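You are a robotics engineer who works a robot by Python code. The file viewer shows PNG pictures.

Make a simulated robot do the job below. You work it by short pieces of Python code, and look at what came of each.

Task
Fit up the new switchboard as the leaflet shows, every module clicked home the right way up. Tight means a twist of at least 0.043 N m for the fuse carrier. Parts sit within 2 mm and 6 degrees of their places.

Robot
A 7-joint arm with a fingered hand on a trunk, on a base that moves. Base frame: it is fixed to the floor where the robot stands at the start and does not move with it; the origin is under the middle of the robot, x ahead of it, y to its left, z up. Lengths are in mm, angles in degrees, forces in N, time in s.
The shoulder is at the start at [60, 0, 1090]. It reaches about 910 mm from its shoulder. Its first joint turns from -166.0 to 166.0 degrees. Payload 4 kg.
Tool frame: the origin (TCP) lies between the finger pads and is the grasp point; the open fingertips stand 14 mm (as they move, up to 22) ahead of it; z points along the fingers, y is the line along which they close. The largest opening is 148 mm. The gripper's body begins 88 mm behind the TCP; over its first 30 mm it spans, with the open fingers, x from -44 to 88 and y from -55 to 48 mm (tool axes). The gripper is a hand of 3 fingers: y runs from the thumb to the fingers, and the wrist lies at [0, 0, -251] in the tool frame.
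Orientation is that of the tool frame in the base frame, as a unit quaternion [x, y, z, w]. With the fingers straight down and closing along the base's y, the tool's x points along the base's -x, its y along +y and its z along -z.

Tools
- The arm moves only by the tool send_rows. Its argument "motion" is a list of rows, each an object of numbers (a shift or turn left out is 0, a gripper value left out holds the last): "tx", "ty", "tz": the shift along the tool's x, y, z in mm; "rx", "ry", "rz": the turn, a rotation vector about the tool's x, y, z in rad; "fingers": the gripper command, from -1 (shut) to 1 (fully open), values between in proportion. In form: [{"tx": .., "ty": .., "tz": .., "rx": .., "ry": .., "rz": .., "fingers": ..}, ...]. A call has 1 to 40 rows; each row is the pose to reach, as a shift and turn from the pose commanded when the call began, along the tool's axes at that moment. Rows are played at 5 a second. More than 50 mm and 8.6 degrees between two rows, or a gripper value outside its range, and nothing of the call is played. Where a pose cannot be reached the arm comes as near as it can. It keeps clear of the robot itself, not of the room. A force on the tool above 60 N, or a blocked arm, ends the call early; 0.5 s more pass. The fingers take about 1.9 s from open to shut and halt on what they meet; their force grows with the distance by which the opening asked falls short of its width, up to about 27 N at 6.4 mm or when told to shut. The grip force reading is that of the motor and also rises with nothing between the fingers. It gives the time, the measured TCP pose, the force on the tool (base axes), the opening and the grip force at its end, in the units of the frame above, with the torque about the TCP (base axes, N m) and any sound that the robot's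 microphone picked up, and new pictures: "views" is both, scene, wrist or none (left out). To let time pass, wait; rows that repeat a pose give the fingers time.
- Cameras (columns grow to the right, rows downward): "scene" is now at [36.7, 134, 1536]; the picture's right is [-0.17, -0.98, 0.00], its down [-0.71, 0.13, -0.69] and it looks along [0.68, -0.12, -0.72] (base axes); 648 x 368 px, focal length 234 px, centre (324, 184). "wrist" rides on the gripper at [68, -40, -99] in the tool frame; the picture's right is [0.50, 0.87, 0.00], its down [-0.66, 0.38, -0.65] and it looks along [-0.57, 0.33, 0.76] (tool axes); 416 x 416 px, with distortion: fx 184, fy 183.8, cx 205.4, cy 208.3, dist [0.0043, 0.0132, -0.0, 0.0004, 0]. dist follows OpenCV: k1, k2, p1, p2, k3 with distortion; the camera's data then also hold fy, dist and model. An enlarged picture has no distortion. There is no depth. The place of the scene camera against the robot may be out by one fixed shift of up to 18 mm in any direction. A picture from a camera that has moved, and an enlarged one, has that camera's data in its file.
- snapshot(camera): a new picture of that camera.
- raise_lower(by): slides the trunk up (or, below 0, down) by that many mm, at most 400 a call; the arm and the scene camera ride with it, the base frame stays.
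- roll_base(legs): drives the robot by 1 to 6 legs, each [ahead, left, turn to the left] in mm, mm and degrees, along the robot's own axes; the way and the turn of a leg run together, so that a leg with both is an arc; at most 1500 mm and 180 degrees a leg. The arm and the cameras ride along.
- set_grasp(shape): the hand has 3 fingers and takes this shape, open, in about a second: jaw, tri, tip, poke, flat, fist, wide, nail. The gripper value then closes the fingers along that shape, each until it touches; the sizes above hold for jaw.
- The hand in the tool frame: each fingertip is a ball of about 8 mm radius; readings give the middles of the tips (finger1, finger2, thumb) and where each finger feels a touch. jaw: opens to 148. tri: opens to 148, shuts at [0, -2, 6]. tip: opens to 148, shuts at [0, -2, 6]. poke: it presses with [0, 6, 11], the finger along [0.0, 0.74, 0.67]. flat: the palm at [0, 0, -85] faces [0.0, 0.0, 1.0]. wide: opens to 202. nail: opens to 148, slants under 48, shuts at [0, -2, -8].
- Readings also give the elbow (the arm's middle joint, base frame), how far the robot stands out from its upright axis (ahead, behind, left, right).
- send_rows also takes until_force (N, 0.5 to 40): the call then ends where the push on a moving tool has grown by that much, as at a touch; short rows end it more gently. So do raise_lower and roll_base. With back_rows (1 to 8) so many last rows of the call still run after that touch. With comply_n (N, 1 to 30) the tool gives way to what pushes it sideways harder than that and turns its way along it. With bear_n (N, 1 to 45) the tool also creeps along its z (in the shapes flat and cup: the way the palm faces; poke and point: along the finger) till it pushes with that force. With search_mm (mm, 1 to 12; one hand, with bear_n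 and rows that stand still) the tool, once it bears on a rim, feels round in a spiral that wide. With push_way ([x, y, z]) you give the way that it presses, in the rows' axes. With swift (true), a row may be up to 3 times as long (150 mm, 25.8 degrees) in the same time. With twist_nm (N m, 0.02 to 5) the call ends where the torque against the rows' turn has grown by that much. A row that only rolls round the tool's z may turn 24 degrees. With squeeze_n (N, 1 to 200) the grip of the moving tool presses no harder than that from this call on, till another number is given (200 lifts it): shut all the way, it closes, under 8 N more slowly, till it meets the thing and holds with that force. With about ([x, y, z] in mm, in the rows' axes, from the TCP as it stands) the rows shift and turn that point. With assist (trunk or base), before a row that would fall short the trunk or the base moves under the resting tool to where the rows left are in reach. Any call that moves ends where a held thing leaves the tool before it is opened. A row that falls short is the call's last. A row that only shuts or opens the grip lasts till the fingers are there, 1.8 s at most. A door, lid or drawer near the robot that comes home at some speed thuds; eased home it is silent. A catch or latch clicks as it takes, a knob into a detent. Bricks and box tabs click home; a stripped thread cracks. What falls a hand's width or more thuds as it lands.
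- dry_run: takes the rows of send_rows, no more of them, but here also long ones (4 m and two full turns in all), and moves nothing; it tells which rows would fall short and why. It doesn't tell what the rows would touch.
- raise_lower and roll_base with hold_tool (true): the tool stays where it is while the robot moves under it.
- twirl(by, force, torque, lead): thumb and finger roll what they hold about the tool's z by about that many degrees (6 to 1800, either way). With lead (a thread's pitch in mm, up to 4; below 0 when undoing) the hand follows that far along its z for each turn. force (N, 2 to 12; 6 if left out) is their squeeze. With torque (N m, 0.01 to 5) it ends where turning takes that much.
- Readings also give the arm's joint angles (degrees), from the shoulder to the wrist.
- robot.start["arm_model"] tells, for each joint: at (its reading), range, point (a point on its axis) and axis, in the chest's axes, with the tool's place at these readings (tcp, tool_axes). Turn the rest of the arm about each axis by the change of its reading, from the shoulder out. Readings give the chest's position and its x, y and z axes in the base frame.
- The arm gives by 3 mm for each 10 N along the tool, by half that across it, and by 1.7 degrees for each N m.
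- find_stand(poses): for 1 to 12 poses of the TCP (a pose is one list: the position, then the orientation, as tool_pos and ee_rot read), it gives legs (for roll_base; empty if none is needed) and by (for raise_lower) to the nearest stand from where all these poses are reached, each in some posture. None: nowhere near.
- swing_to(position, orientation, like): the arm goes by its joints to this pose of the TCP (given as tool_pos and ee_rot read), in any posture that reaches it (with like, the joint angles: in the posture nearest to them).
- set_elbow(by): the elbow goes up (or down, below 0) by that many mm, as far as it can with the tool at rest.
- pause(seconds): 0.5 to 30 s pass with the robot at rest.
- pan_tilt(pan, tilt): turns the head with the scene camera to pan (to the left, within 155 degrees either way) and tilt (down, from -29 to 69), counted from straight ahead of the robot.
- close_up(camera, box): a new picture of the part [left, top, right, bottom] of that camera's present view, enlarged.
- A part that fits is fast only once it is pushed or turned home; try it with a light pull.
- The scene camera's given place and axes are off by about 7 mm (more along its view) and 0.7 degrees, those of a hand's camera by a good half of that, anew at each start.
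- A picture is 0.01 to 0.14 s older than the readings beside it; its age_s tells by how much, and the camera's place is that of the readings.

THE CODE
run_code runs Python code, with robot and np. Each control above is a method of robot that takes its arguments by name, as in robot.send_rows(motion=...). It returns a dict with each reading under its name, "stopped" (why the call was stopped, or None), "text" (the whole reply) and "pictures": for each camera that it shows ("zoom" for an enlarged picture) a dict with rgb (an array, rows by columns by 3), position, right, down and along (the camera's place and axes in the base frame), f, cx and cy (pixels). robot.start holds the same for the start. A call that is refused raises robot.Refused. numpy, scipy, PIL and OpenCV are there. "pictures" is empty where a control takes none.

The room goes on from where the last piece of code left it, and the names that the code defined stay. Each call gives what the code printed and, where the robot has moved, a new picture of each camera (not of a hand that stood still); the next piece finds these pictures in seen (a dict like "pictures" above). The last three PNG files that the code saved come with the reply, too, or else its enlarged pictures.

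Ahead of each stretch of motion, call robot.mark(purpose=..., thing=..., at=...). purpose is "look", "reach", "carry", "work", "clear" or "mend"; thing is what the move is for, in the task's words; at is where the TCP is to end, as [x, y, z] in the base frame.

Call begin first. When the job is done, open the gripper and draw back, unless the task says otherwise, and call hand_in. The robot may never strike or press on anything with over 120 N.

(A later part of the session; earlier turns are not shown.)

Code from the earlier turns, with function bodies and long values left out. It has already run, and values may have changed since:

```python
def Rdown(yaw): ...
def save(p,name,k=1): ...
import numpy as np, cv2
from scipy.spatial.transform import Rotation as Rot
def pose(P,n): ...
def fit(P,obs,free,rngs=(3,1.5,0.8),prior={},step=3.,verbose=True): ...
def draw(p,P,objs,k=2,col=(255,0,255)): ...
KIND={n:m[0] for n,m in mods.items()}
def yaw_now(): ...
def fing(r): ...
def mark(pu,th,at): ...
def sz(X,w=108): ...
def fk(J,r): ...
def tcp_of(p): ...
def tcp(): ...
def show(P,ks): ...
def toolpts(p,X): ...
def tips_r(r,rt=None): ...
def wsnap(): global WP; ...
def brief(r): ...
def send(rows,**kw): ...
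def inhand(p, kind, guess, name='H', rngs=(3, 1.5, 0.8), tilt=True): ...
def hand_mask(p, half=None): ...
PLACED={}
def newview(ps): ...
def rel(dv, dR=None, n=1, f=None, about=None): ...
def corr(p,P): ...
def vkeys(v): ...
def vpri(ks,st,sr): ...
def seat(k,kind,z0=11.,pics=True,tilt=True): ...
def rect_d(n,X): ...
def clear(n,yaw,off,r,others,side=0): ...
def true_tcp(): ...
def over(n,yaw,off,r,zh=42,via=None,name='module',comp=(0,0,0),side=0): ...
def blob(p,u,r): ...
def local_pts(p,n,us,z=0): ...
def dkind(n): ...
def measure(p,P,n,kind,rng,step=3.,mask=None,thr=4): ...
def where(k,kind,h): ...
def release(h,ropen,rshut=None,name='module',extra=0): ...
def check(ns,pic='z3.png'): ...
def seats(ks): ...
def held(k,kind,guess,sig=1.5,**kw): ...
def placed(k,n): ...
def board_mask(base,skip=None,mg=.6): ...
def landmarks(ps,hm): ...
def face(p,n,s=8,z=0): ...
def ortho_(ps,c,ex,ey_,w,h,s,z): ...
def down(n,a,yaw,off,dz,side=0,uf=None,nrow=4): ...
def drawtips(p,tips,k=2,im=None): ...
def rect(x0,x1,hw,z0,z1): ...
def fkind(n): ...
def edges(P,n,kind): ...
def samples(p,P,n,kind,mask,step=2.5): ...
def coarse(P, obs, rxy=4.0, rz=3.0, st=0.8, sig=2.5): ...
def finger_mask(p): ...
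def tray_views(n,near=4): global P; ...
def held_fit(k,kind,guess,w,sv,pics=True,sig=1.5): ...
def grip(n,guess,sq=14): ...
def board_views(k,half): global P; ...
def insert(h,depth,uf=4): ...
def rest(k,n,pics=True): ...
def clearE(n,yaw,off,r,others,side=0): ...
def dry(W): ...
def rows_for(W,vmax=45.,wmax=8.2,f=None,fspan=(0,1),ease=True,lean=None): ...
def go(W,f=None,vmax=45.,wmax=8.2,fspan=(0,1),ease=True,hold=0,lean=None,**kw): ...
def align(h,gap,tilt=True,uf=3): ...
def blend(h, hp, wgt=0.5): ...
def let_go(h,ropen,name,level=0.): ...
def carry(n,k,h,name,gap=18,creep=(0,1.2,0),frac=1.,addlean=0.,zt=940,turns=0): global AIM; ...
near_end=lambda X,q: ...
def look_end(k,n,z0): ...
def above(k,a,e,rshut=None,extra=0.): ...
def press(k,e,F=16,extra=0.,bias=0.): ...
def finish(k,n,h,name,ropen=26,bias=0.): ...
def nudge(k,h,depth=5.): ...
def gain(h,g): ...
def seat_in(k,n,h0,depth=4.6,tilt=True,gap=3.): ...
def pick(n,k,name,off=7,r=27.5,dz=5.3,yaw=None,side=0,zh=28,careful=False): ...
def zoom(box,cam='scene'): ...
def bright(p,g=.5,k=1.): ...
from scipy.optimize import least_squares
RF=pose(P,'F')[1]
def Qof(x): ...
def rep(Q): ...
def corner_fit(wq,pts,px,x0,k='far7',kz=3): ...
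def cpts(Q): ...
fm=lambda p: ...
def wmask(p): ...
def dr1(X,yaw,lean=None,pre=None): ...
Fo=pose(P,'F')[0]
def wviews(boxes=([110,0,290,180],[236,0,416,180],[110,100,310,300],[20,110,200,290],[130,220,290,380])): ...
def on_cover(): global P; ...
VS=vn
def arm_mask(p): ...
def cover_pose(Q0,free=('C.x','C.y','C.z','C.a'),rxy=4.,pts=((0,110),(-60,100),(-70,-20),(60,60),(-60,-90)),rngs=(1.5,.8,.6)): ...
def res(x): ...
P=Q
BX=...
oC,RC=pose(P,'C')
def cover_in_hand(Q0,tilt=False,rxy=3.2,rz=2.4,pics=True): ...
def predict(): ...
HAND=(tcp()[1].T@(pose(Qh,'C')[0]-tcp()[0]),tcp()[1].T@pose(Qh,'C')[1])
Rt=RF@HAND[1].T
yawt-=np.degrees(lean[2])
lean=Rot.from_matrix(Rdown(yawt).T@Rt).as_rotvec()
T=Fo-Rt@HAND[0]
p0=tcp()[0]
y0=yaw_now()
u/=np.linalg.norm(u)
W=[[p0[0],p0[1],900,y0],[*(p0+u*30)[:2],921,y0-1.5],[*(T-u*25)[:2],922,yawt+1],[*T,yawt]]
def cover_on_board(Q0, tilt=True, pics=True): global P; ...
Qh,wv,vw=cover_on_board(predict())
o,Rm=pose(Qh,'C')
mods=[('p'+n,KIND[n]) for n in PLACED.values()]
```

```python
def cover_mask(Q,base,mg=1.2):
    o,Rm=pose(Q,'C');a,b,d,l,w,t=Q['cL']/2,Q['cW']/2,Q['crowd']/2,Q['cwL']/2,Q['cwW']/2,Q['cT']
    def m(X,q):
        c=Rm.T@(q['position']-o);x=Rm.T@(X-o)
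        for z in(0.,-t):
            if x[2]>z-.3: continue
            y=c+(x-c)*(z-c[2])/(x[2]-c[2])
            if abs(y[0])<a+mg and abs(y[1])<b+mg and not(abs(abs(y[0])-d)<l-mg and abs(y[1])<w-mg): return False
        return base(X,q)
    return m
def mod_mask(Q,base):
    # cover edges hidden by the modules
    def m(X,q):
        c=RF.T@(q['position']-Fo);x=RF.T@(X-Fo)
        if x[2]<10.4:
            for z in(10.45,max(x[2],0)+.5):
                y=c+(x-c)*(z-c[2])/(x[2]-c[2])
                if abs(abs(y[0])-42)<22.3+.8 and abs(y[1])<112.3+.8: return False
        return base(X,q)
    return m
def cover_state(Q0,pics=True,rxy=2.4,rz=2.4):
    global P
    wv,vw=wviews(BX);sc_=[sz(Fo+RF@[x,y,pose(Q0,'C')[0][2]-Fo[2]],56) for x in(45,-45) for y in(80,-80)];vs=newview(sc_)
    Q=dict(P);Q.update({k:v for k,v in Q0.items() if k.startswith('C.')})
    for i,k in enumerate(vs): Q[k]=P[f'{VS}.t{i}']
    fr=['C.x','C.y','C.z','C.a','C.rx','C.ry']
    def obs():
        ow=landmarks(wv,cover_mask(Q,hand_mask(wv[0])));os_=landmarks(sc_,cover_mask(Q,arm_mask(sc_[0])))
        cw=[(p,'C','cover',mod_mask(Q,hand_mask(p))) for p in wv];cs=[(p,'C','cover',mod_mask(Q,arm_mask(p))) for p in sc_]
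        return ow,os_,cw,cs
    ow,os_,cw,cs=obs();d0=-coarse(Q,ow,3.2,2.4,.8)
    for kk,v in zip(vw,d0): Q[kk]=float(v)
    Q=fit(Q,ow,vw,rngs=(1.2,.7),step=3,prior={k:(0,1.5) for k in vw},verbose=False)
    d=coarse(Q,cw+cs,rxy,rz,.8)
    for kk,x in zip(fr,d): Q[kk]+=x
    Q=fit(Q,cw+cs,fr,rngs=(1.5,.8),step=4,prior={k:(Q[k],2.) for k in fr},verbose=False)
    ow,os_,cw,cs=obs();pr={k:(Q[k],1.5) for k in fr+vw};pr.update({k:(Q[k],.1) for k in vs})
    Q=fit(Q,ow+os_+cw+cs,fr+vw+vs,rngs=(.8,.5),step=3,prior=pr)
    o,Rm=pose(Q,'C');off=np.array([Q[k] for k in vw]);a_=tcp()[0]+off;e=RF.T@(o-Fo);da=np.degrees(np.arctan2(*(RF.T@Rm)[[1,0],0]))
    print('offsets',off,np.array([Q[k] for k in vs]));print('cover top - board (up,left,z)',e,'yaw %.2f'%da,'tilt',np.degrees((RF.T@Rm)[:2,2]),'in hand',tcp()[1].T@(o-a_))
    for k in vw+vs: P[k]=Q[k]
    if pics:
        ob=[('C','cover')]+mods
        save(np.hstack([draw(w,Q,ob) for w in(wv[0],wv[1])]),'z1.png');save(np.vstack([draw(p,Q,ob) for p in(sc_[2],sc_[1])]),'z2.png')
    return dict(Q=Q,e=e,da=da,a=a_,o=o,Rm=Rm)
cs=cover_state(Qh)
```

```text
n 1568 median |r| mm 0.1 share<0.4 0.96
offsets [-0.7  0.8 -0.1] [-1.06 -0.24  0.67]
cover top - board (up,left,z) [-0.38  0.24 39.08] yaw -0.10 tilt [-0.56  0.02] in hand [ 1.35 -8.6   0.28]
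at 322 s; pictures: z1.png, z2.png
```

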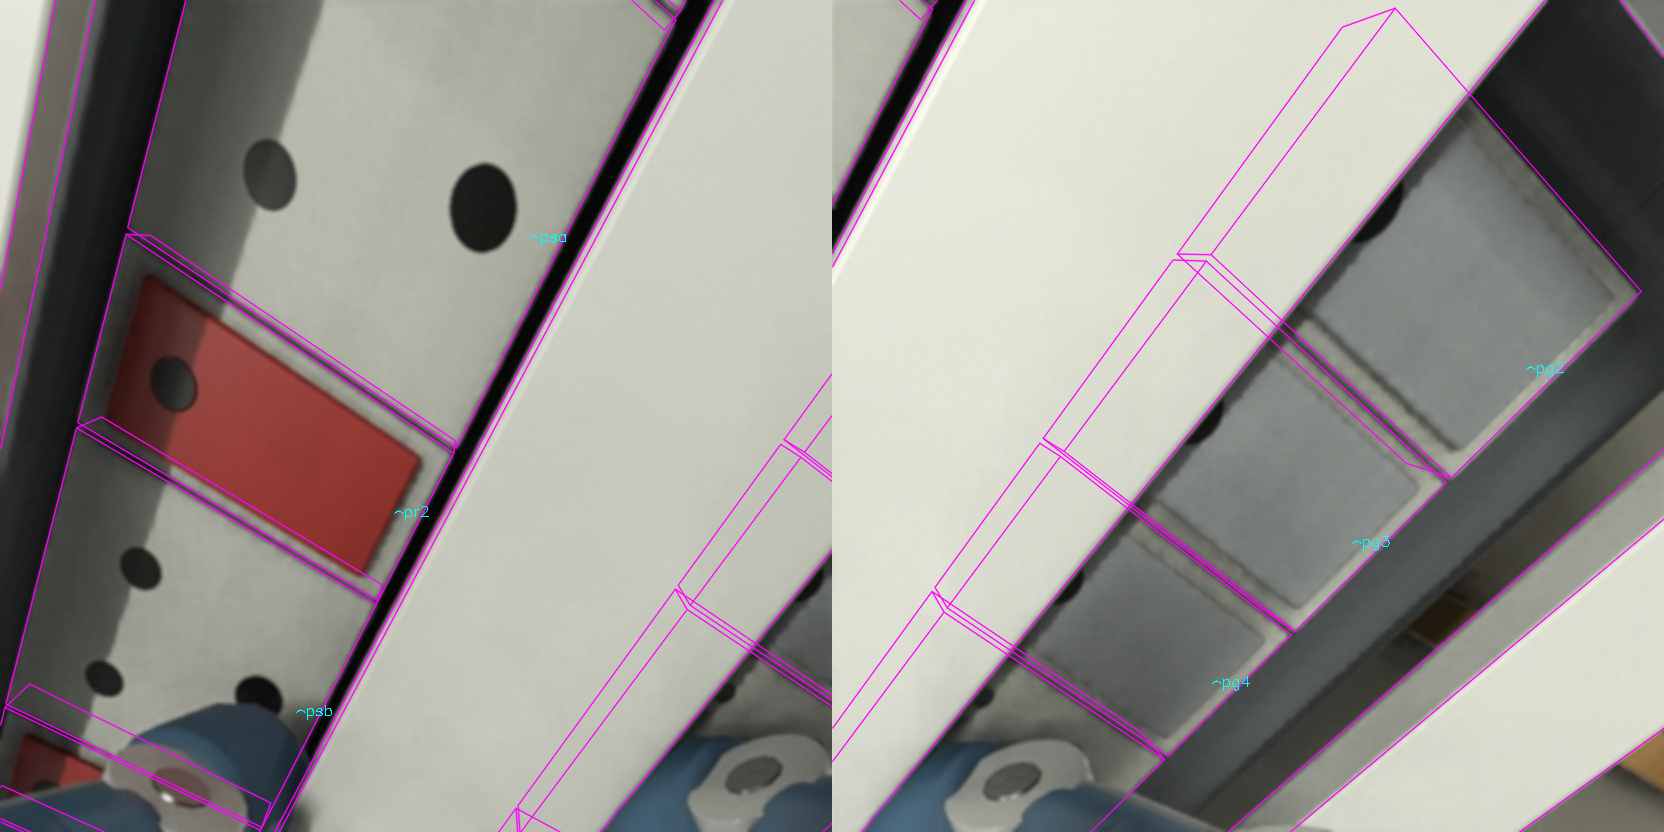

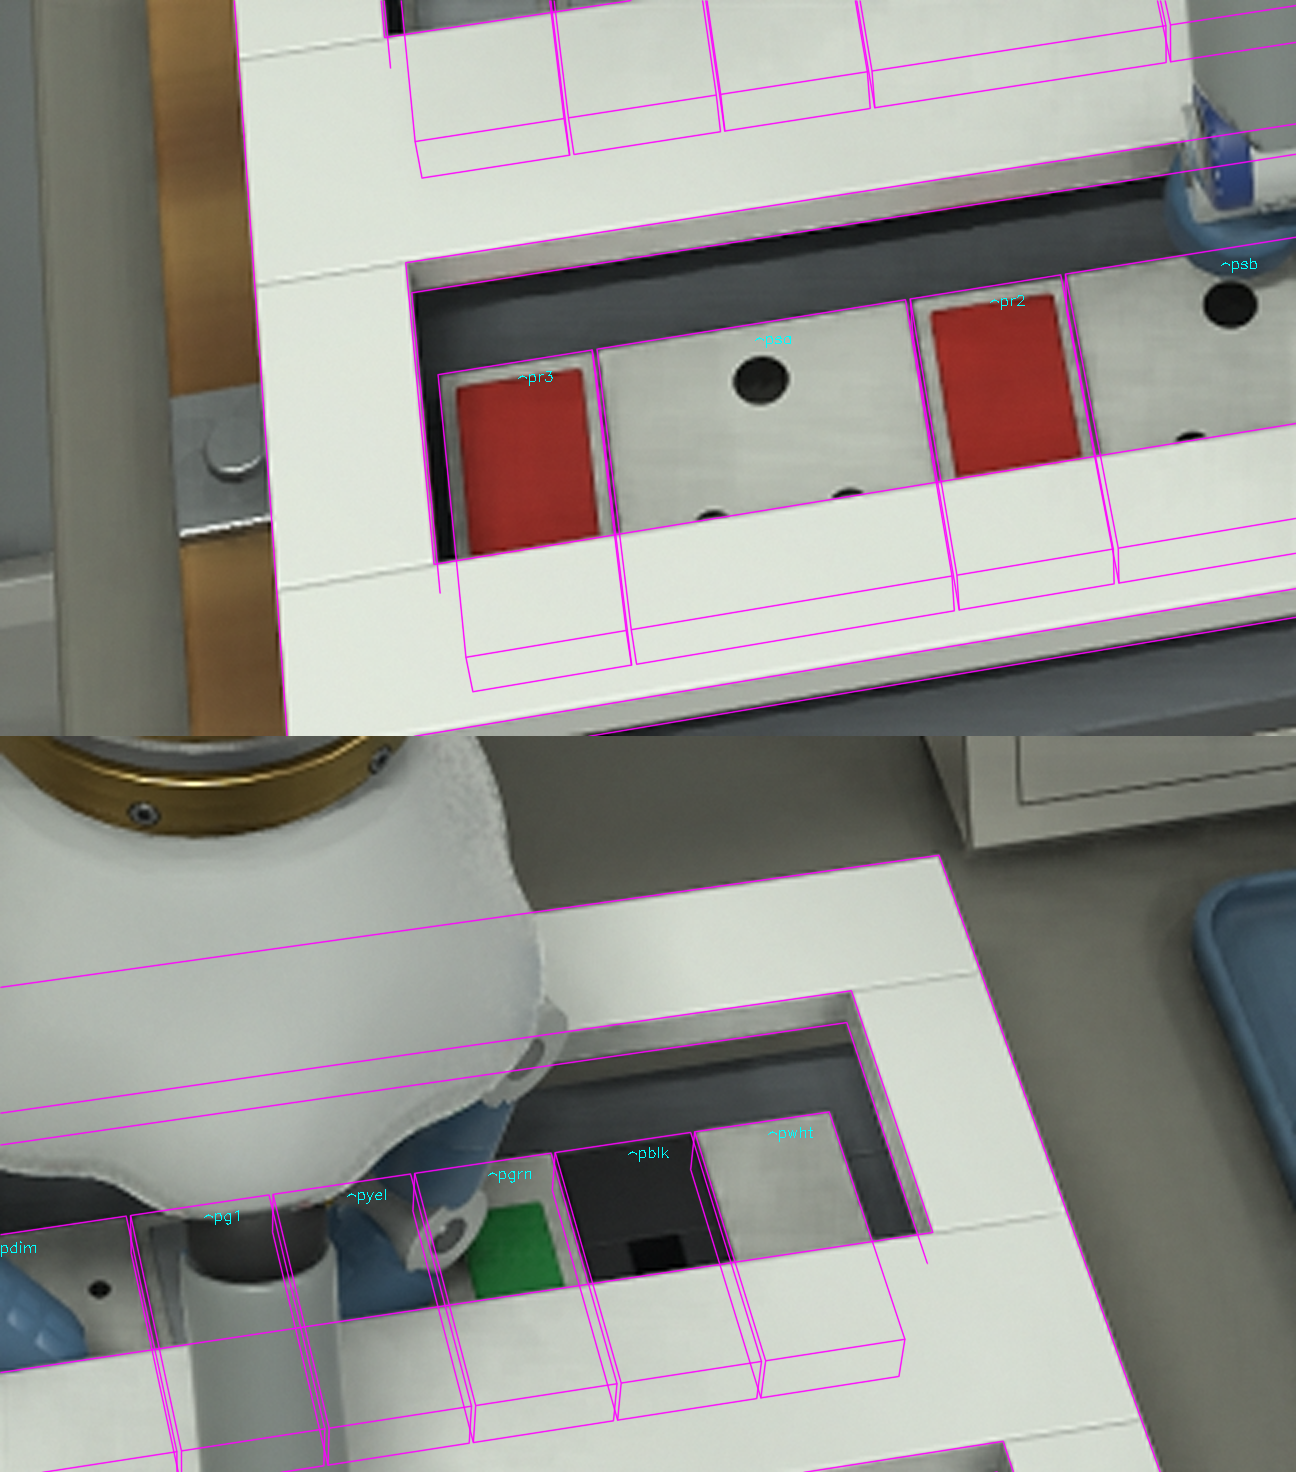

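```python
d=RF@np.array([.3,-.2,-9.])
r=send(rel(d,None,3),until_force=3,squeeze_n=2)
HAND=(tcp()[1].T@(cs['o']+d-cs['a']-d),tcp()[1].T@cs['Rm'])
cs=cover_state(predict())
```

```text
3 rows t 323.2 tcp [642.8  313.3  897.73] yaw 10.93 tilt [-2.48 -0.07] F [-0.2, -0.2, -1.9] M [-0.02, -0.02, -0.04] w 46.4 ff 2.2 stop None
   tips [[23.4, 16.2, 5.0], [-23.0, 15.9, 4.6], [-0.1, -34.2, 5.9]] J [20.6, 31.8, 34.6, 112.6, -23.8, 45.4, 27.1]
   touch: [[22.5, 9.9, 5.3], [-22.8, 9.8, 4.9], [-0.4, -27.6, 6.5]]
n 1679 median |r| mm 0.108 share<0.4 0.97
offsets [ 0.06 -0.22  1.13] [-1.09 -0.19  0.73]
cover top - board (up,left,z) [-0.13  0.11 29.39] yaw -0.03 tilt [-0.15  0.  ] in hand [ 1.35 -8.66  1.15]
at 323 s; pictures: scene, wrist, z1.png, z2.png
```

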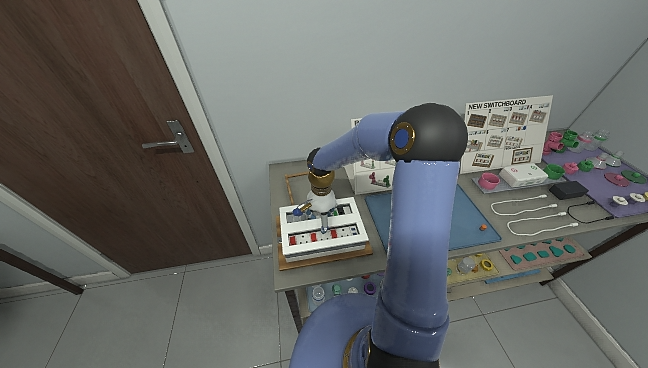

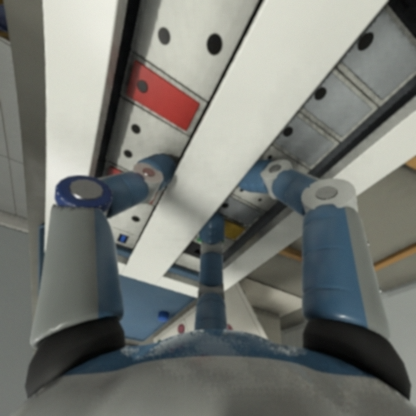

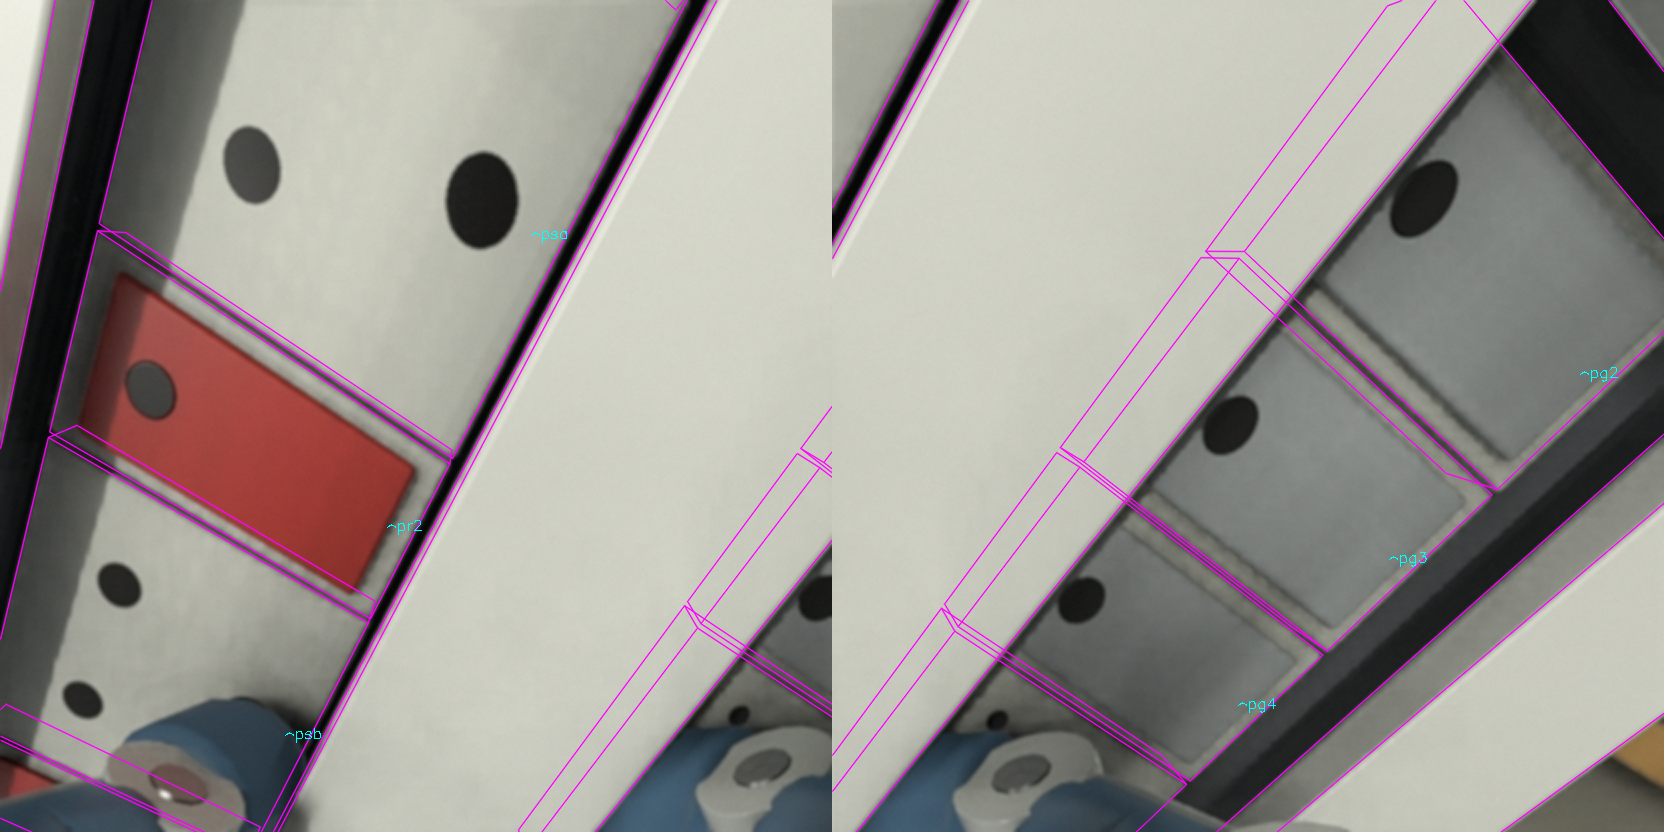

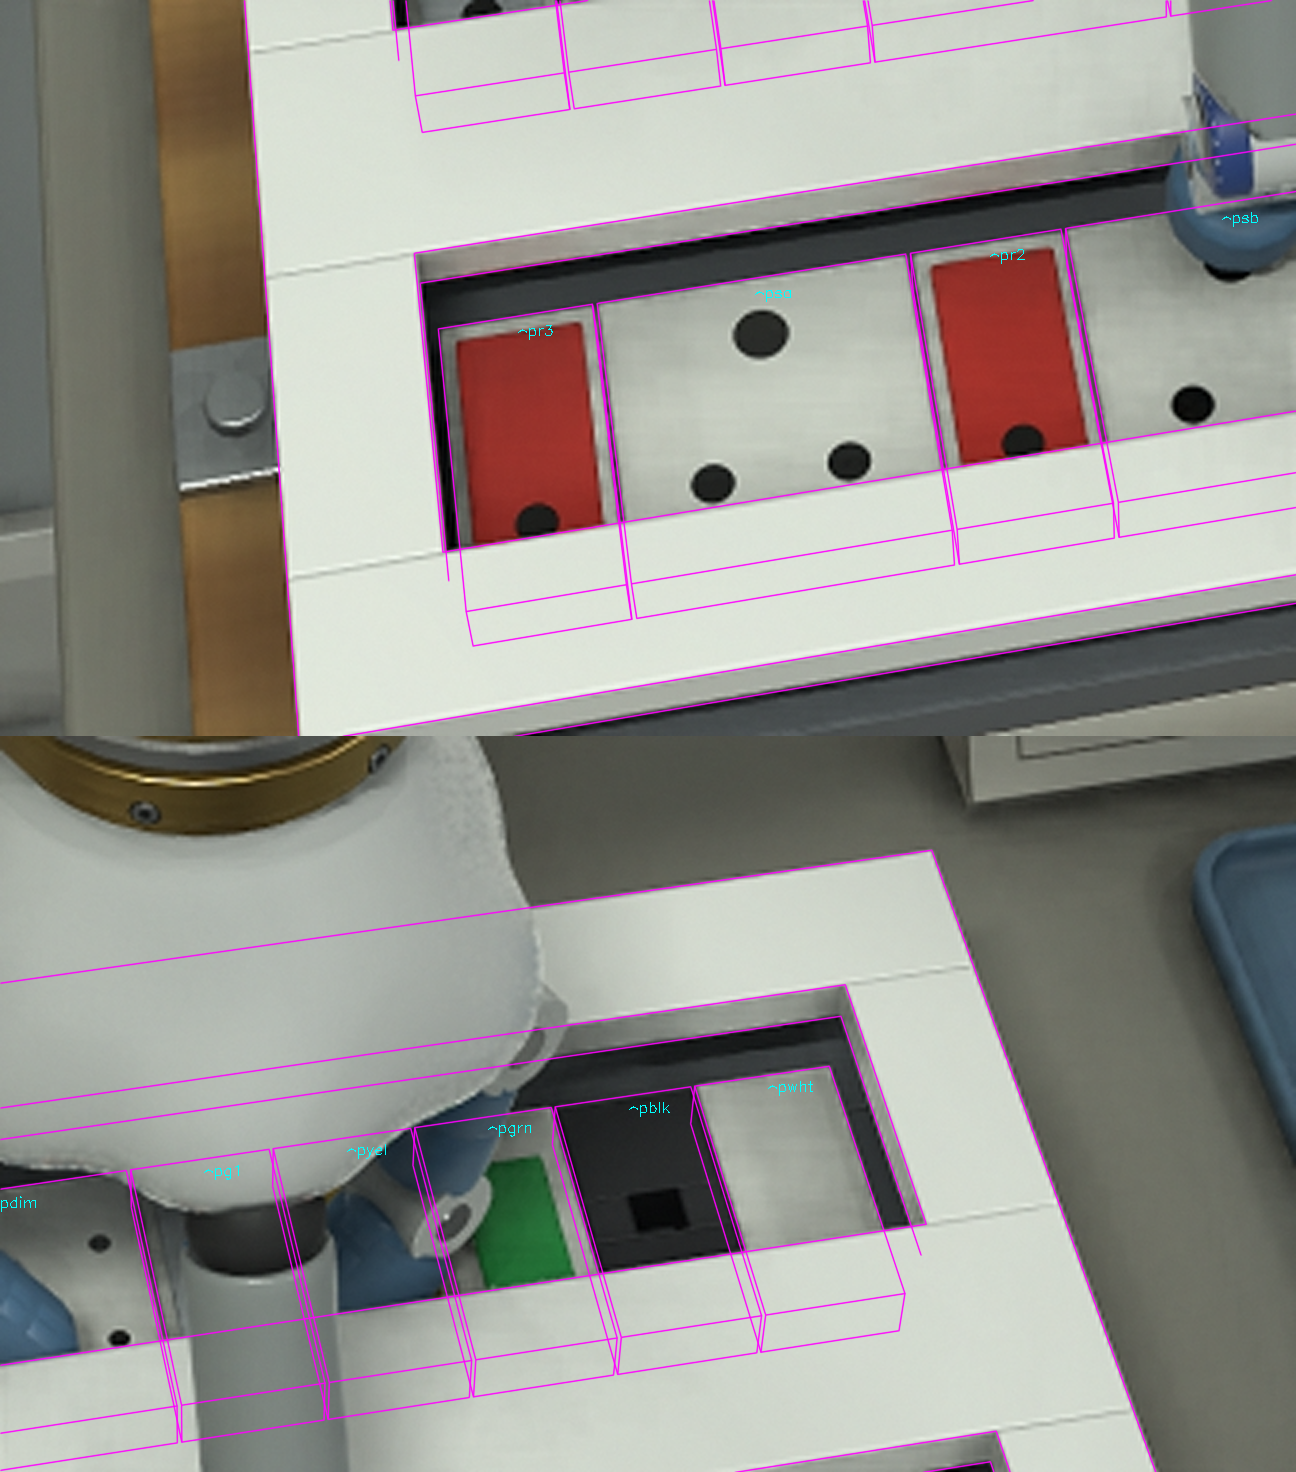

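```python
mark('work','cover plate',Fo+[0,0,25])
r=send([{'fingers':fing(39)}])
p=sz(Fo+[0,0,12],100);p['view']=VS;save(p,'z3.png',2)
Q0=dict(cs['Q']);best=None
wv,vw=wviews(BX);off=cs['a']-tcp()[0]
for i,k in enumerate(vw): P[k]=float(off[i]);Q0[k]=float(off[i])
Q0['C.z']=Fo[2]+14
oc=[(p,'C','cover',hand_mask(p)) for p in wv];d=coarse(Q0,oc,1.6,8.,.8,sig=20);print(d)
for kk,x in zip(('C.x','C.y','C.z'),d): Q0[kk]+=x
cs2=cover_state(Q0,rxy=1.6,rz=1.6)
```

```text
1 rows t 324.6 tcp [642.84 313.33 898.23] yaw 10.95 tilt [-2.47 -0.07] F [-0.1, 0.7, 0.7] M [0.02, 0.02, 0.0] w 60.7 ff 0.0 stop None
   tips [[33.3, 20.2, 6.5], [-33.0, 19.9, 6.0], [-0.5, -38.4, 5.9]] J [20.6, 31.7, 34.6, 112.6, -23.7, 45.4, 27.1]
   mean force: [-0.15, 0.03, -0.55]
[-0.8 -1.6  3. ]
n 1377 median |r| mm 0.12 share<0.4 0.89
offsets [-0.23 -0.28  1.32] [-1.25 -0.2   0.79]
cover top - board (up,left,z) [-0.85  0.23 16.84] yaw -0.50 tilt [0.22 3.7 ] in hand [ 1.35 -8.56 14.4 ]
at 325 s; pictures: scene, wrist, z3.png, z1.png, z2.png
```

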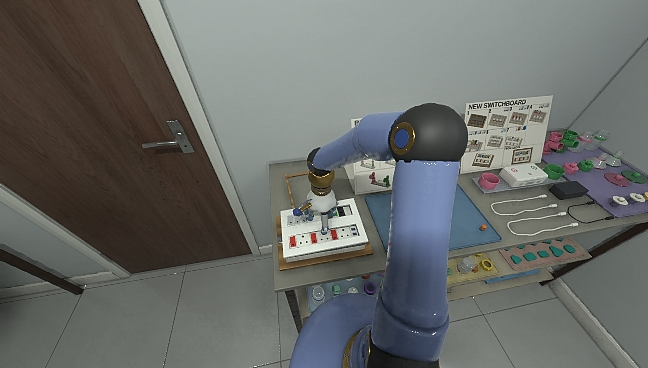

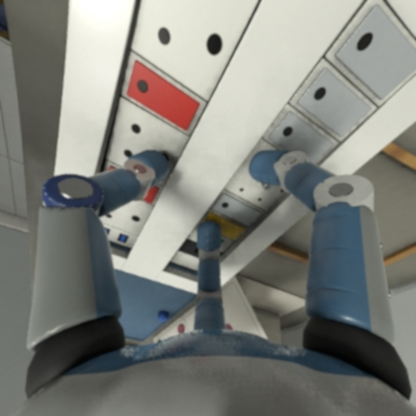

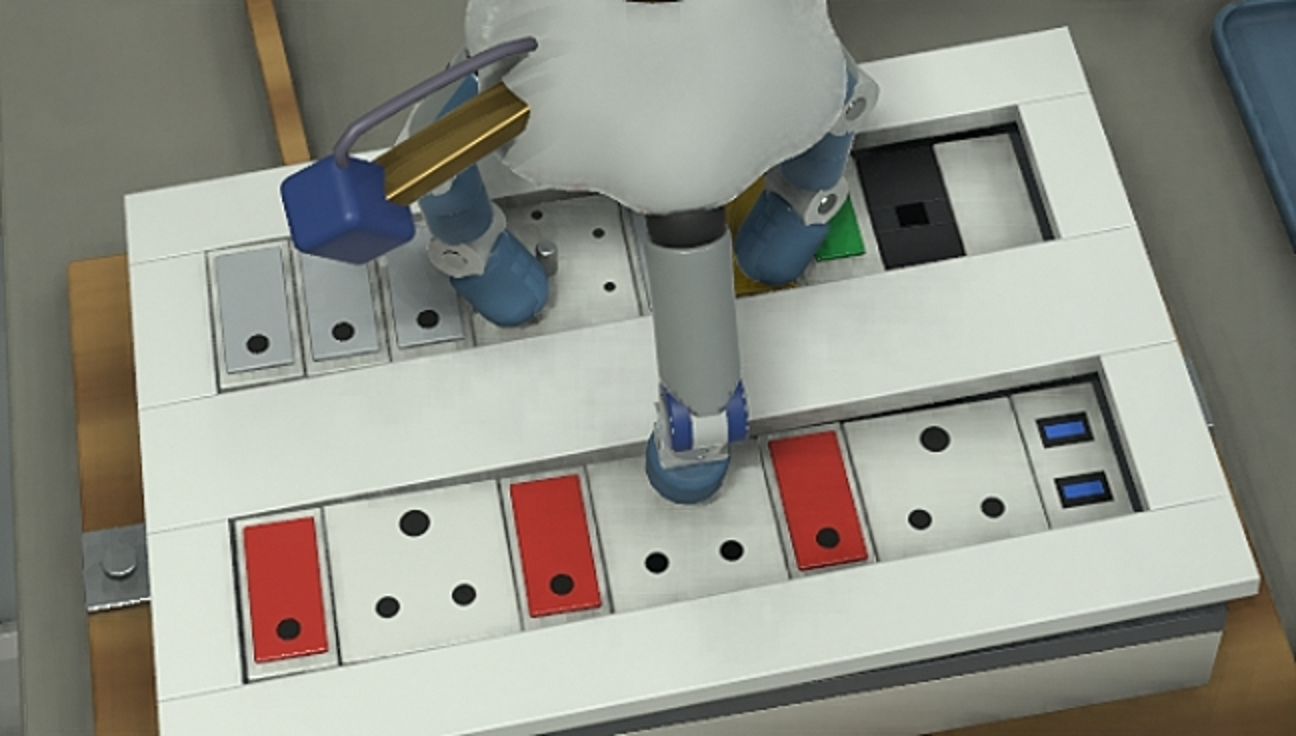

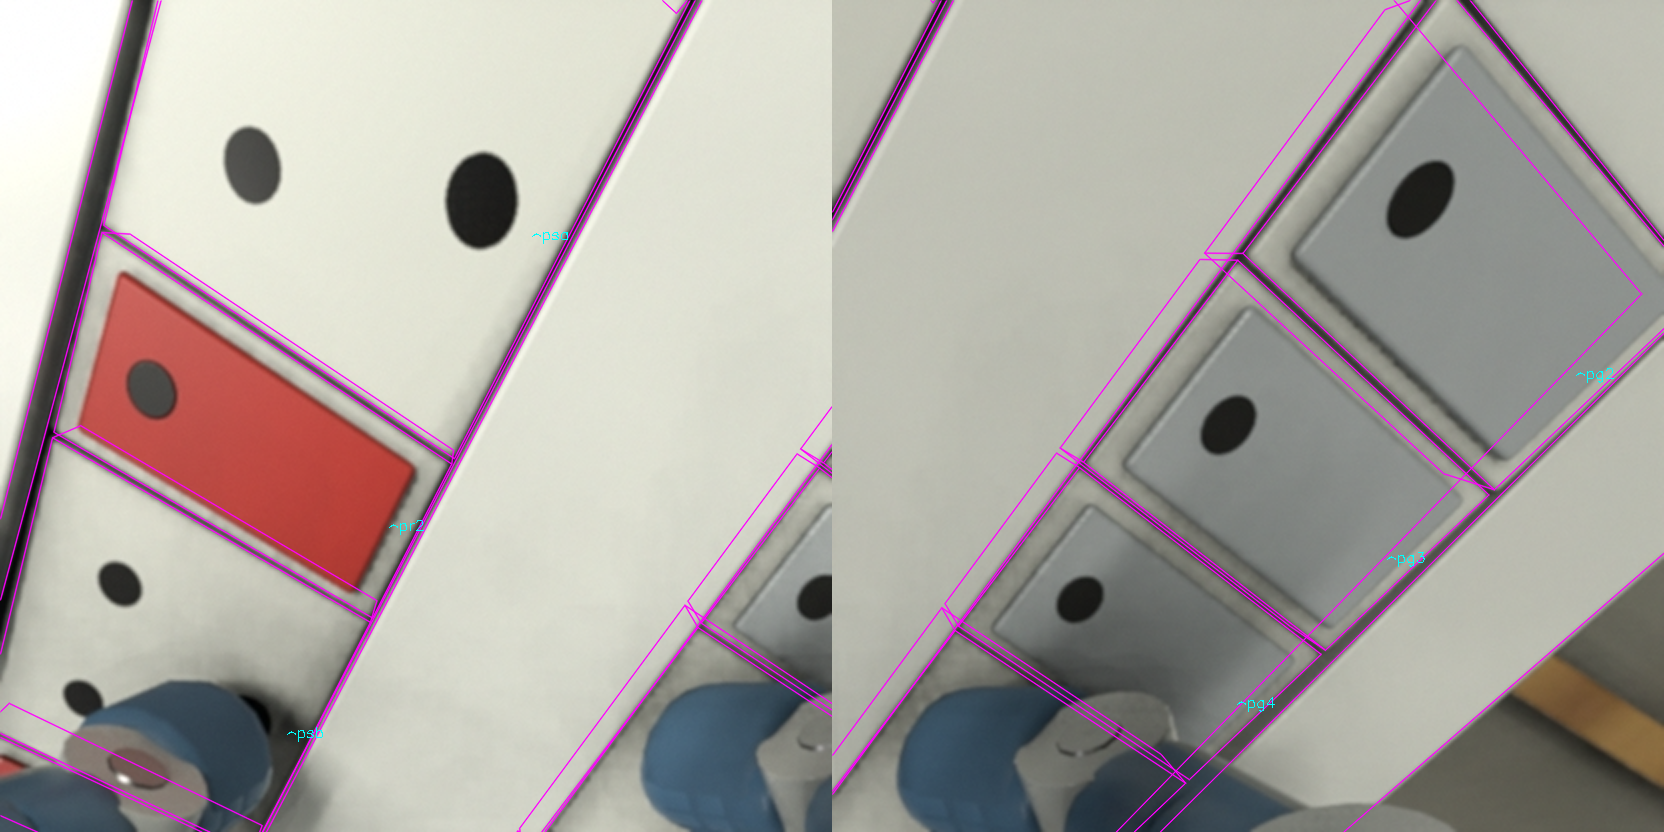

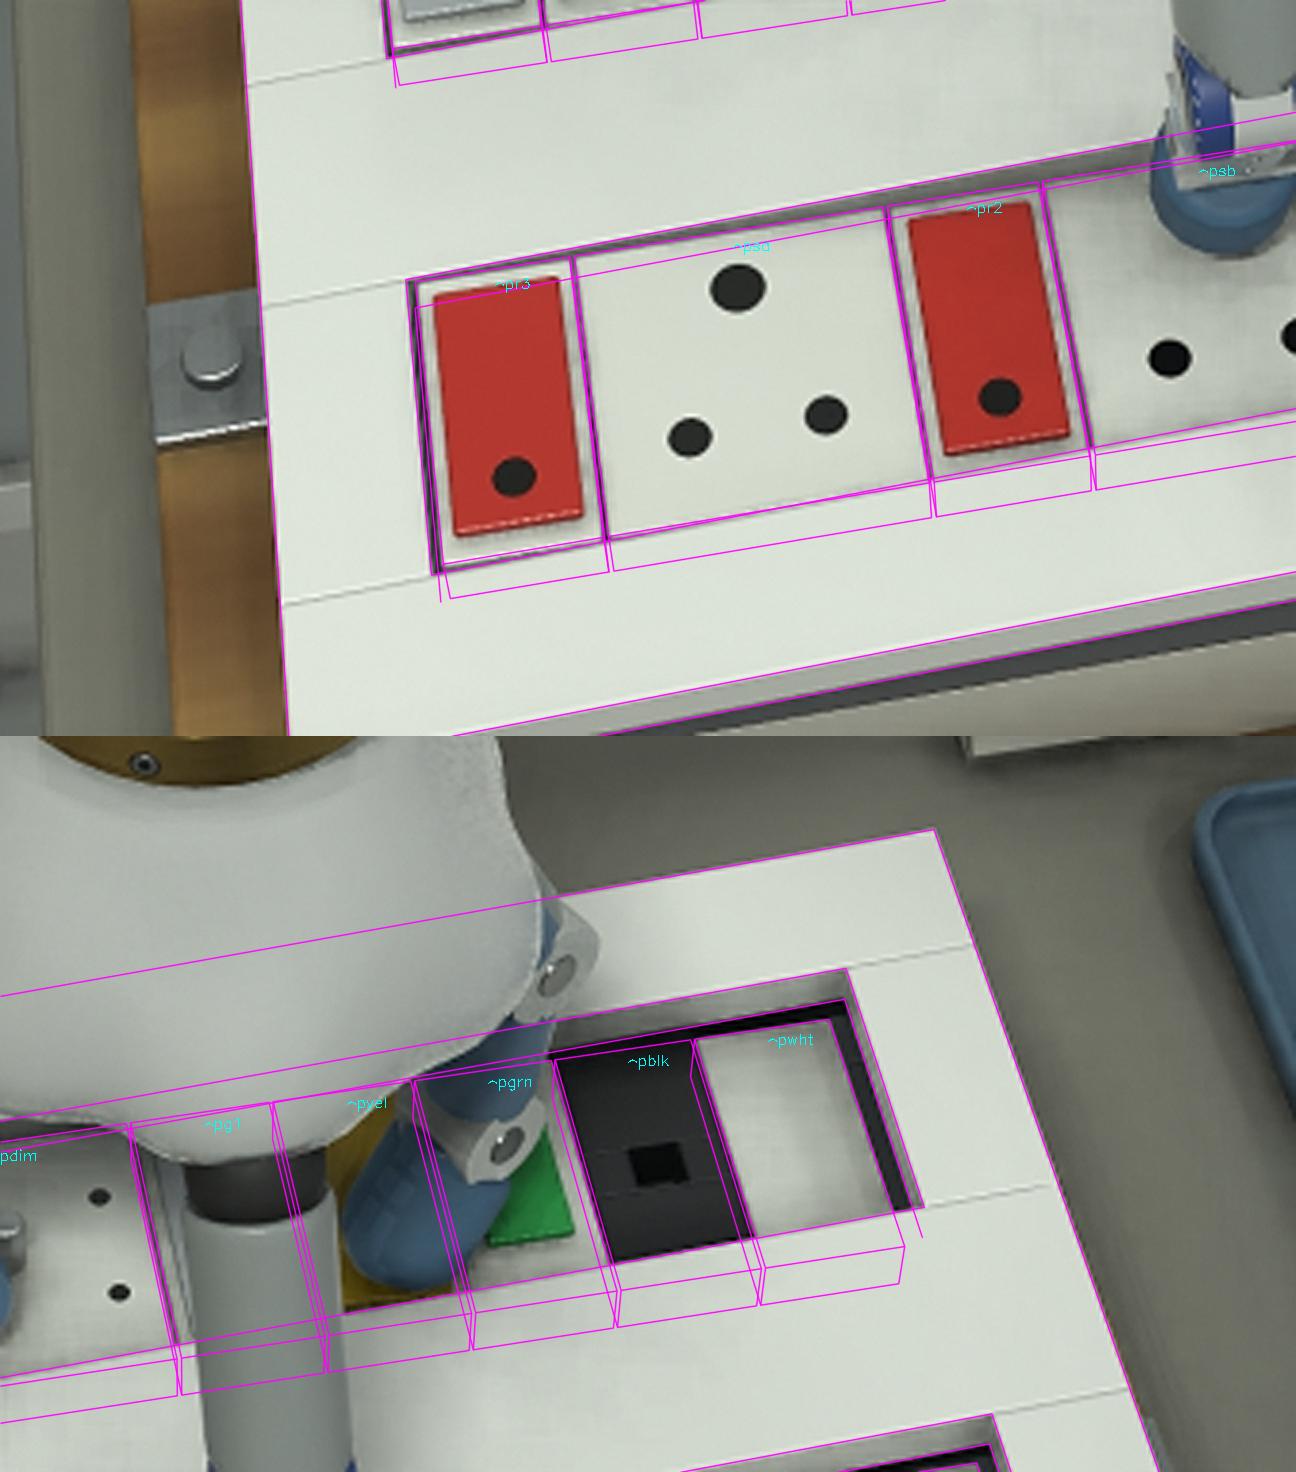

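```python
a=cs2['a'];tgt=Fo+RF@[0,-2,16.84+16.7+4.5]
mark('work','cover plate',Fo+[0,0,24.5])
d=tgt-a;dR=Rot.from_matrix(Rdown(P['F.a'])@tcp()[1].T).as_rotvec();print(RF.T@d)
rows=[rel([0,0,d[2]*.6])[0],rel([0,0,d[2]+1.5],dR*.3)[0],rel([d[0]*.5,d[1]*.5,d[2]+1.5],dR*.7,f=-.9)[0],rel(d,dR)[0]]
rows.append(dict(rows[-1],fingers=-1))
r=send(rows,squeeze_n=14)
cs3=cover_state(cs2['Q'],rxy=.8,rz=.8);print('tcp - board',RF.T@(cs3['a']-Fo))
```

```text
[-8.31 -0.75  7.19]
5 rows t 326.7 tcp [634.34 310.6  905.03] yaw 11.08 tilt [-0.04 -0.15] F [-0.4, 0.5, -0.5] M [-0.02, 0.01, 0.05] w 0.3 ff 11.6 stop None
   tips [[6.9, 4.3, 7.5], [-8.0, 3.7, 7.0], [0.0, -7.0, 7.1]] J [21.1, 28.2, 34.8, 116.6, -23.8, 42.2, 27.9]
n 1547 median |r| mm 0.104 share<0.4 0.92
offsets [-0.65 -0.02  1.01] [-1.11 -0.17  0.76]
cover top - board (up,left,z) [-0.84  0.23 16.69] yaw -0.46 tilt [-0.05  3.76] in hand [ 2.24  0.09 20.64]
tcp - board [-0.91 -1.96 37.34]
at 327 s; pictures: scene, wrist, z1.png, z2.png
```

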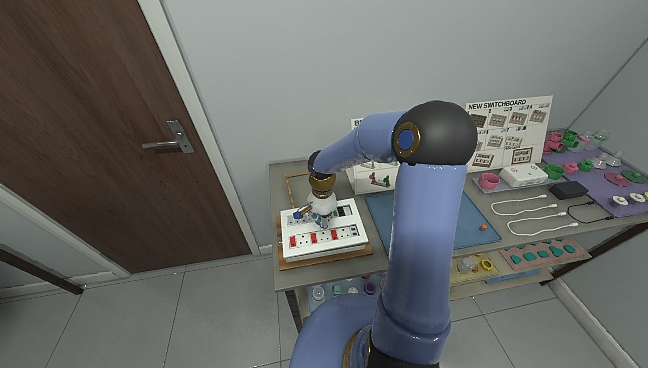

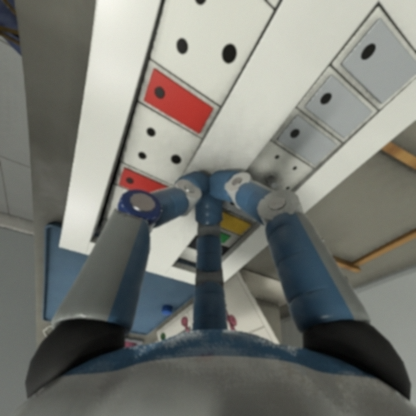

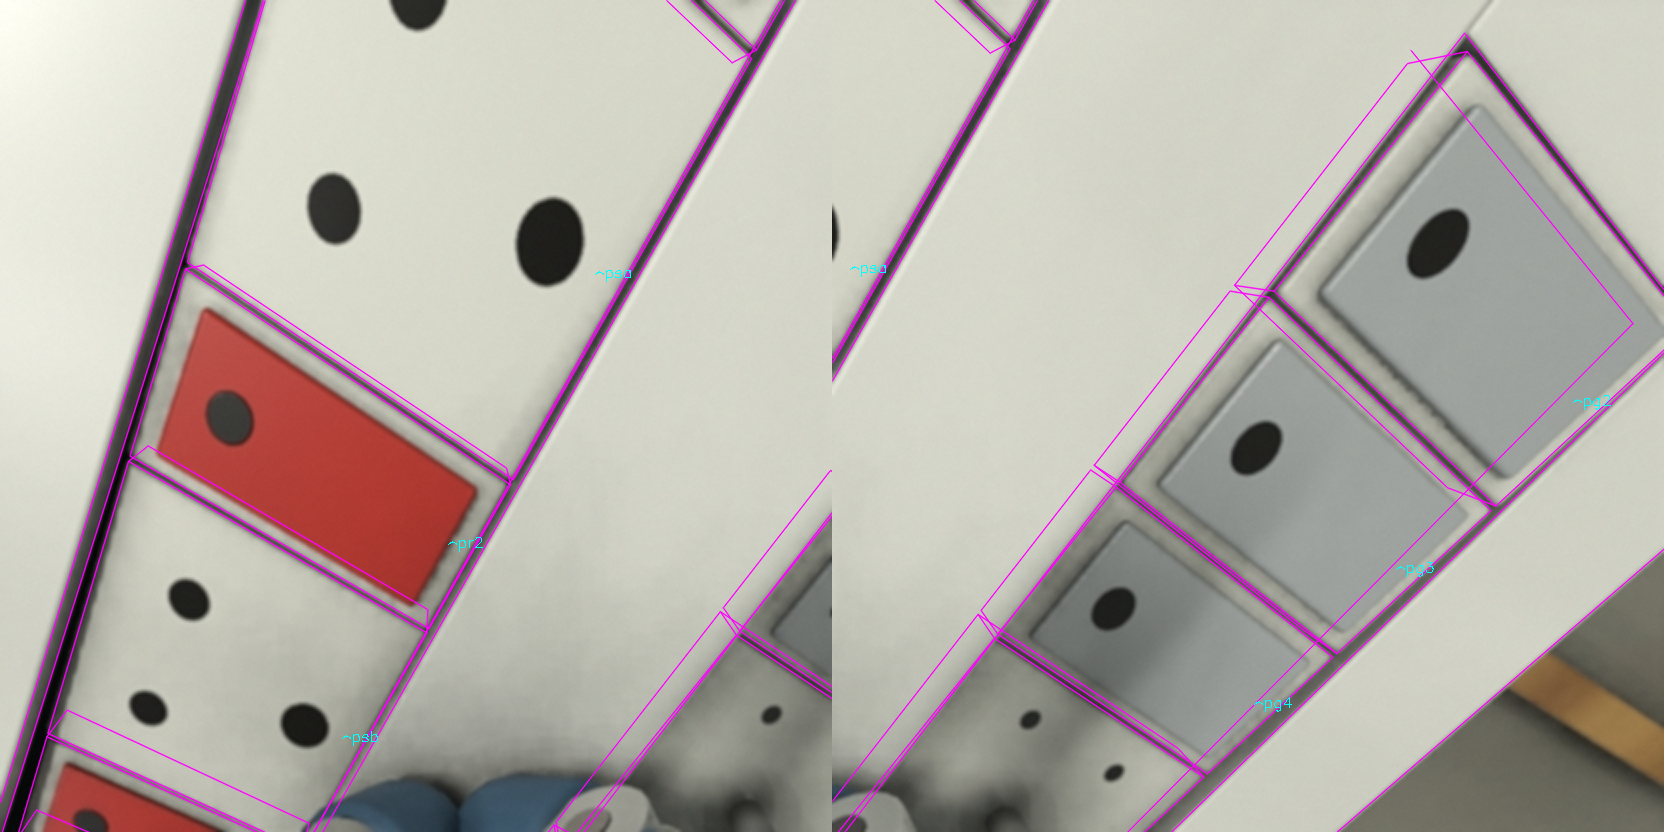

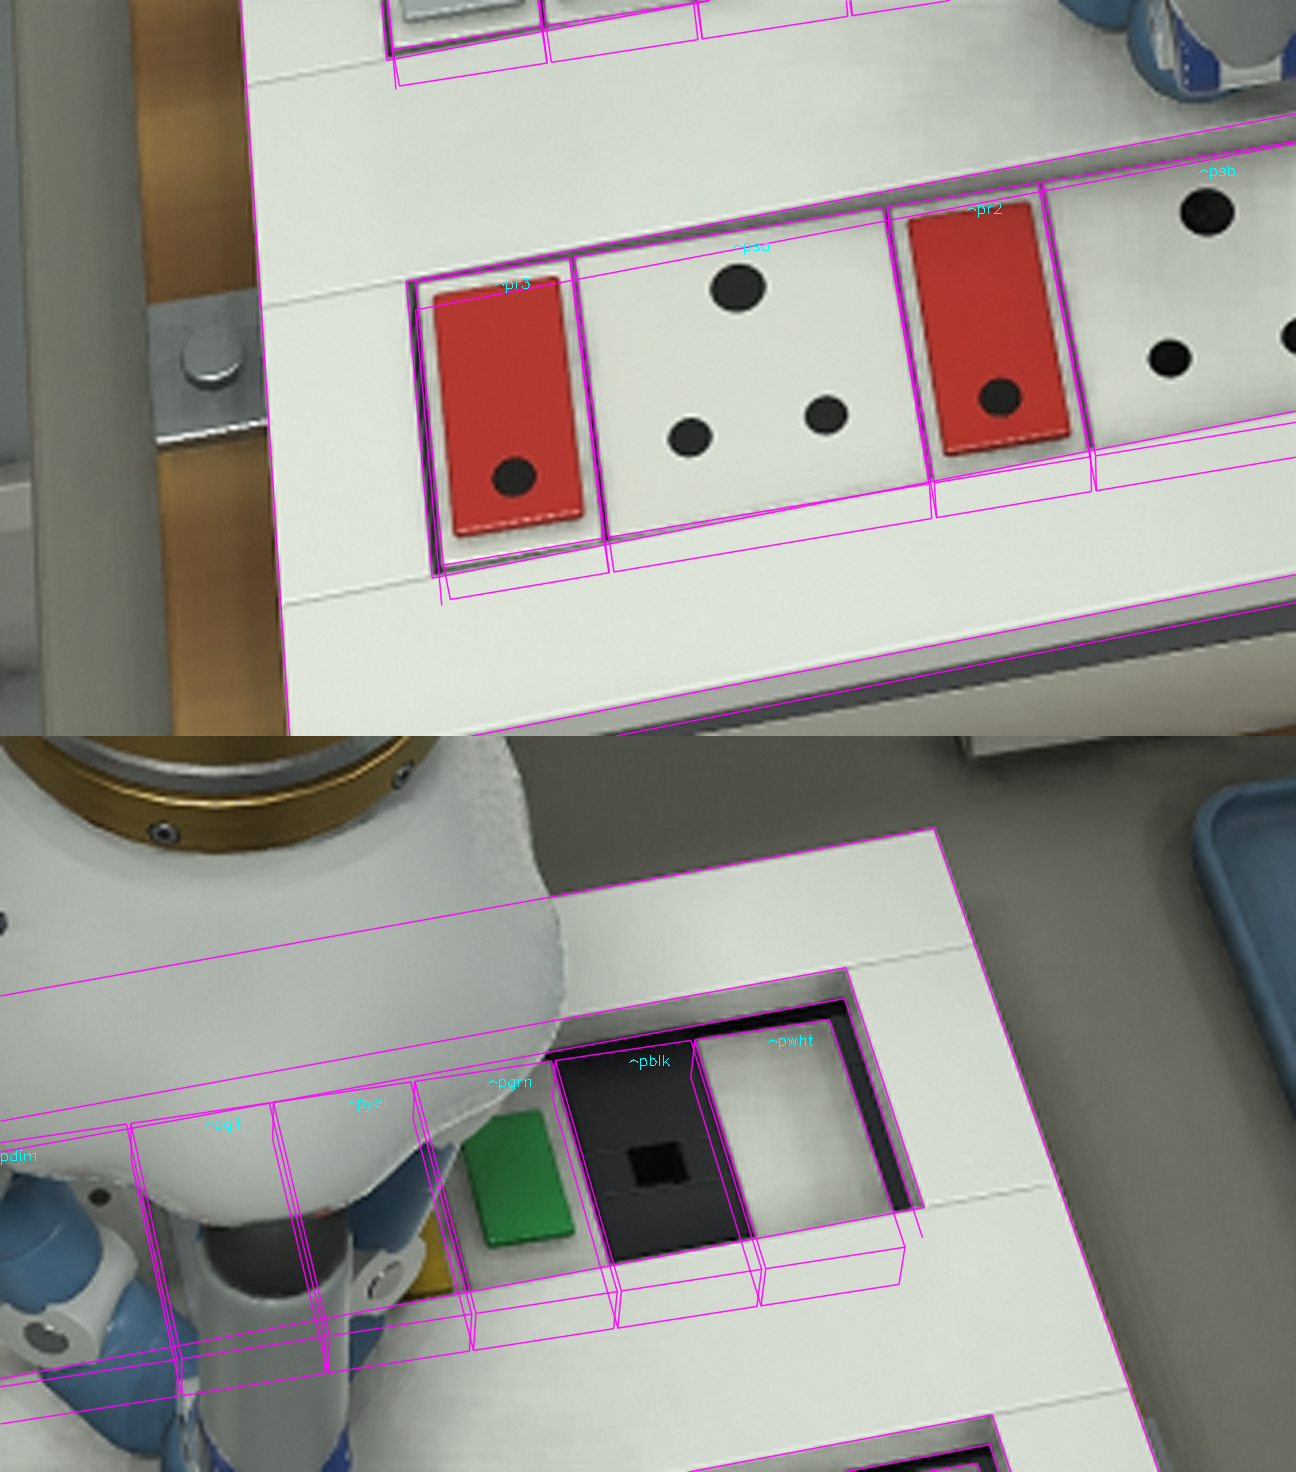

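```python
path=[(0,2.8),(.4,4.0),(1.3,4.4),(2.2,4.8),(2.4,5.5),(2.2,7.5),(1.8,9.5),(1.8,11.5),(1.8,13)]
r=send([rel(RF@np.array([f_,0,-z]))[0] for f_,z in path],until_force=8)
def refind(Q0,z,rz=8.):
    Q0=dict(Q0);Q0.update({'C.z':Fo[2]+z,'C.rx':0.,'C.ry':0.,'C.a':P['F.a'],'C.x':Fo[0],'C.y':Fo[1]});return Q0
p=sz(Fo+[0,0,12],100);p['view']=VS;save(p,'z3.png',2)
```

```text
9 rows t 328.6 tcp [636.96 309.66 902.95] yaw 11.03 tilt [ 0.06 -0.09] F [-0.7, 0.0, 2.2] M [0.02, -0.01, -0.01] w 0.3 ff 13.4 stop stopped in row 7: the force on the tool changed by as much as was asked; the commanded pose now lies on the row's line, as far along as the tool got
   tips [[5.9, 3.0, 6.7], [-6.4, 3.7, 6.0], [0.5, -3.8, 6.1]] J [20.7, 28.8, 34.4, 116.2, -24.1, 42.1, 28.0]
   stopped in row 7: the force on the tool changed by as much as was asked; the commanded pose now lies on the row's line, as far along as the tool got
at 329 s; pictures: scene, wrist, z3.png
```

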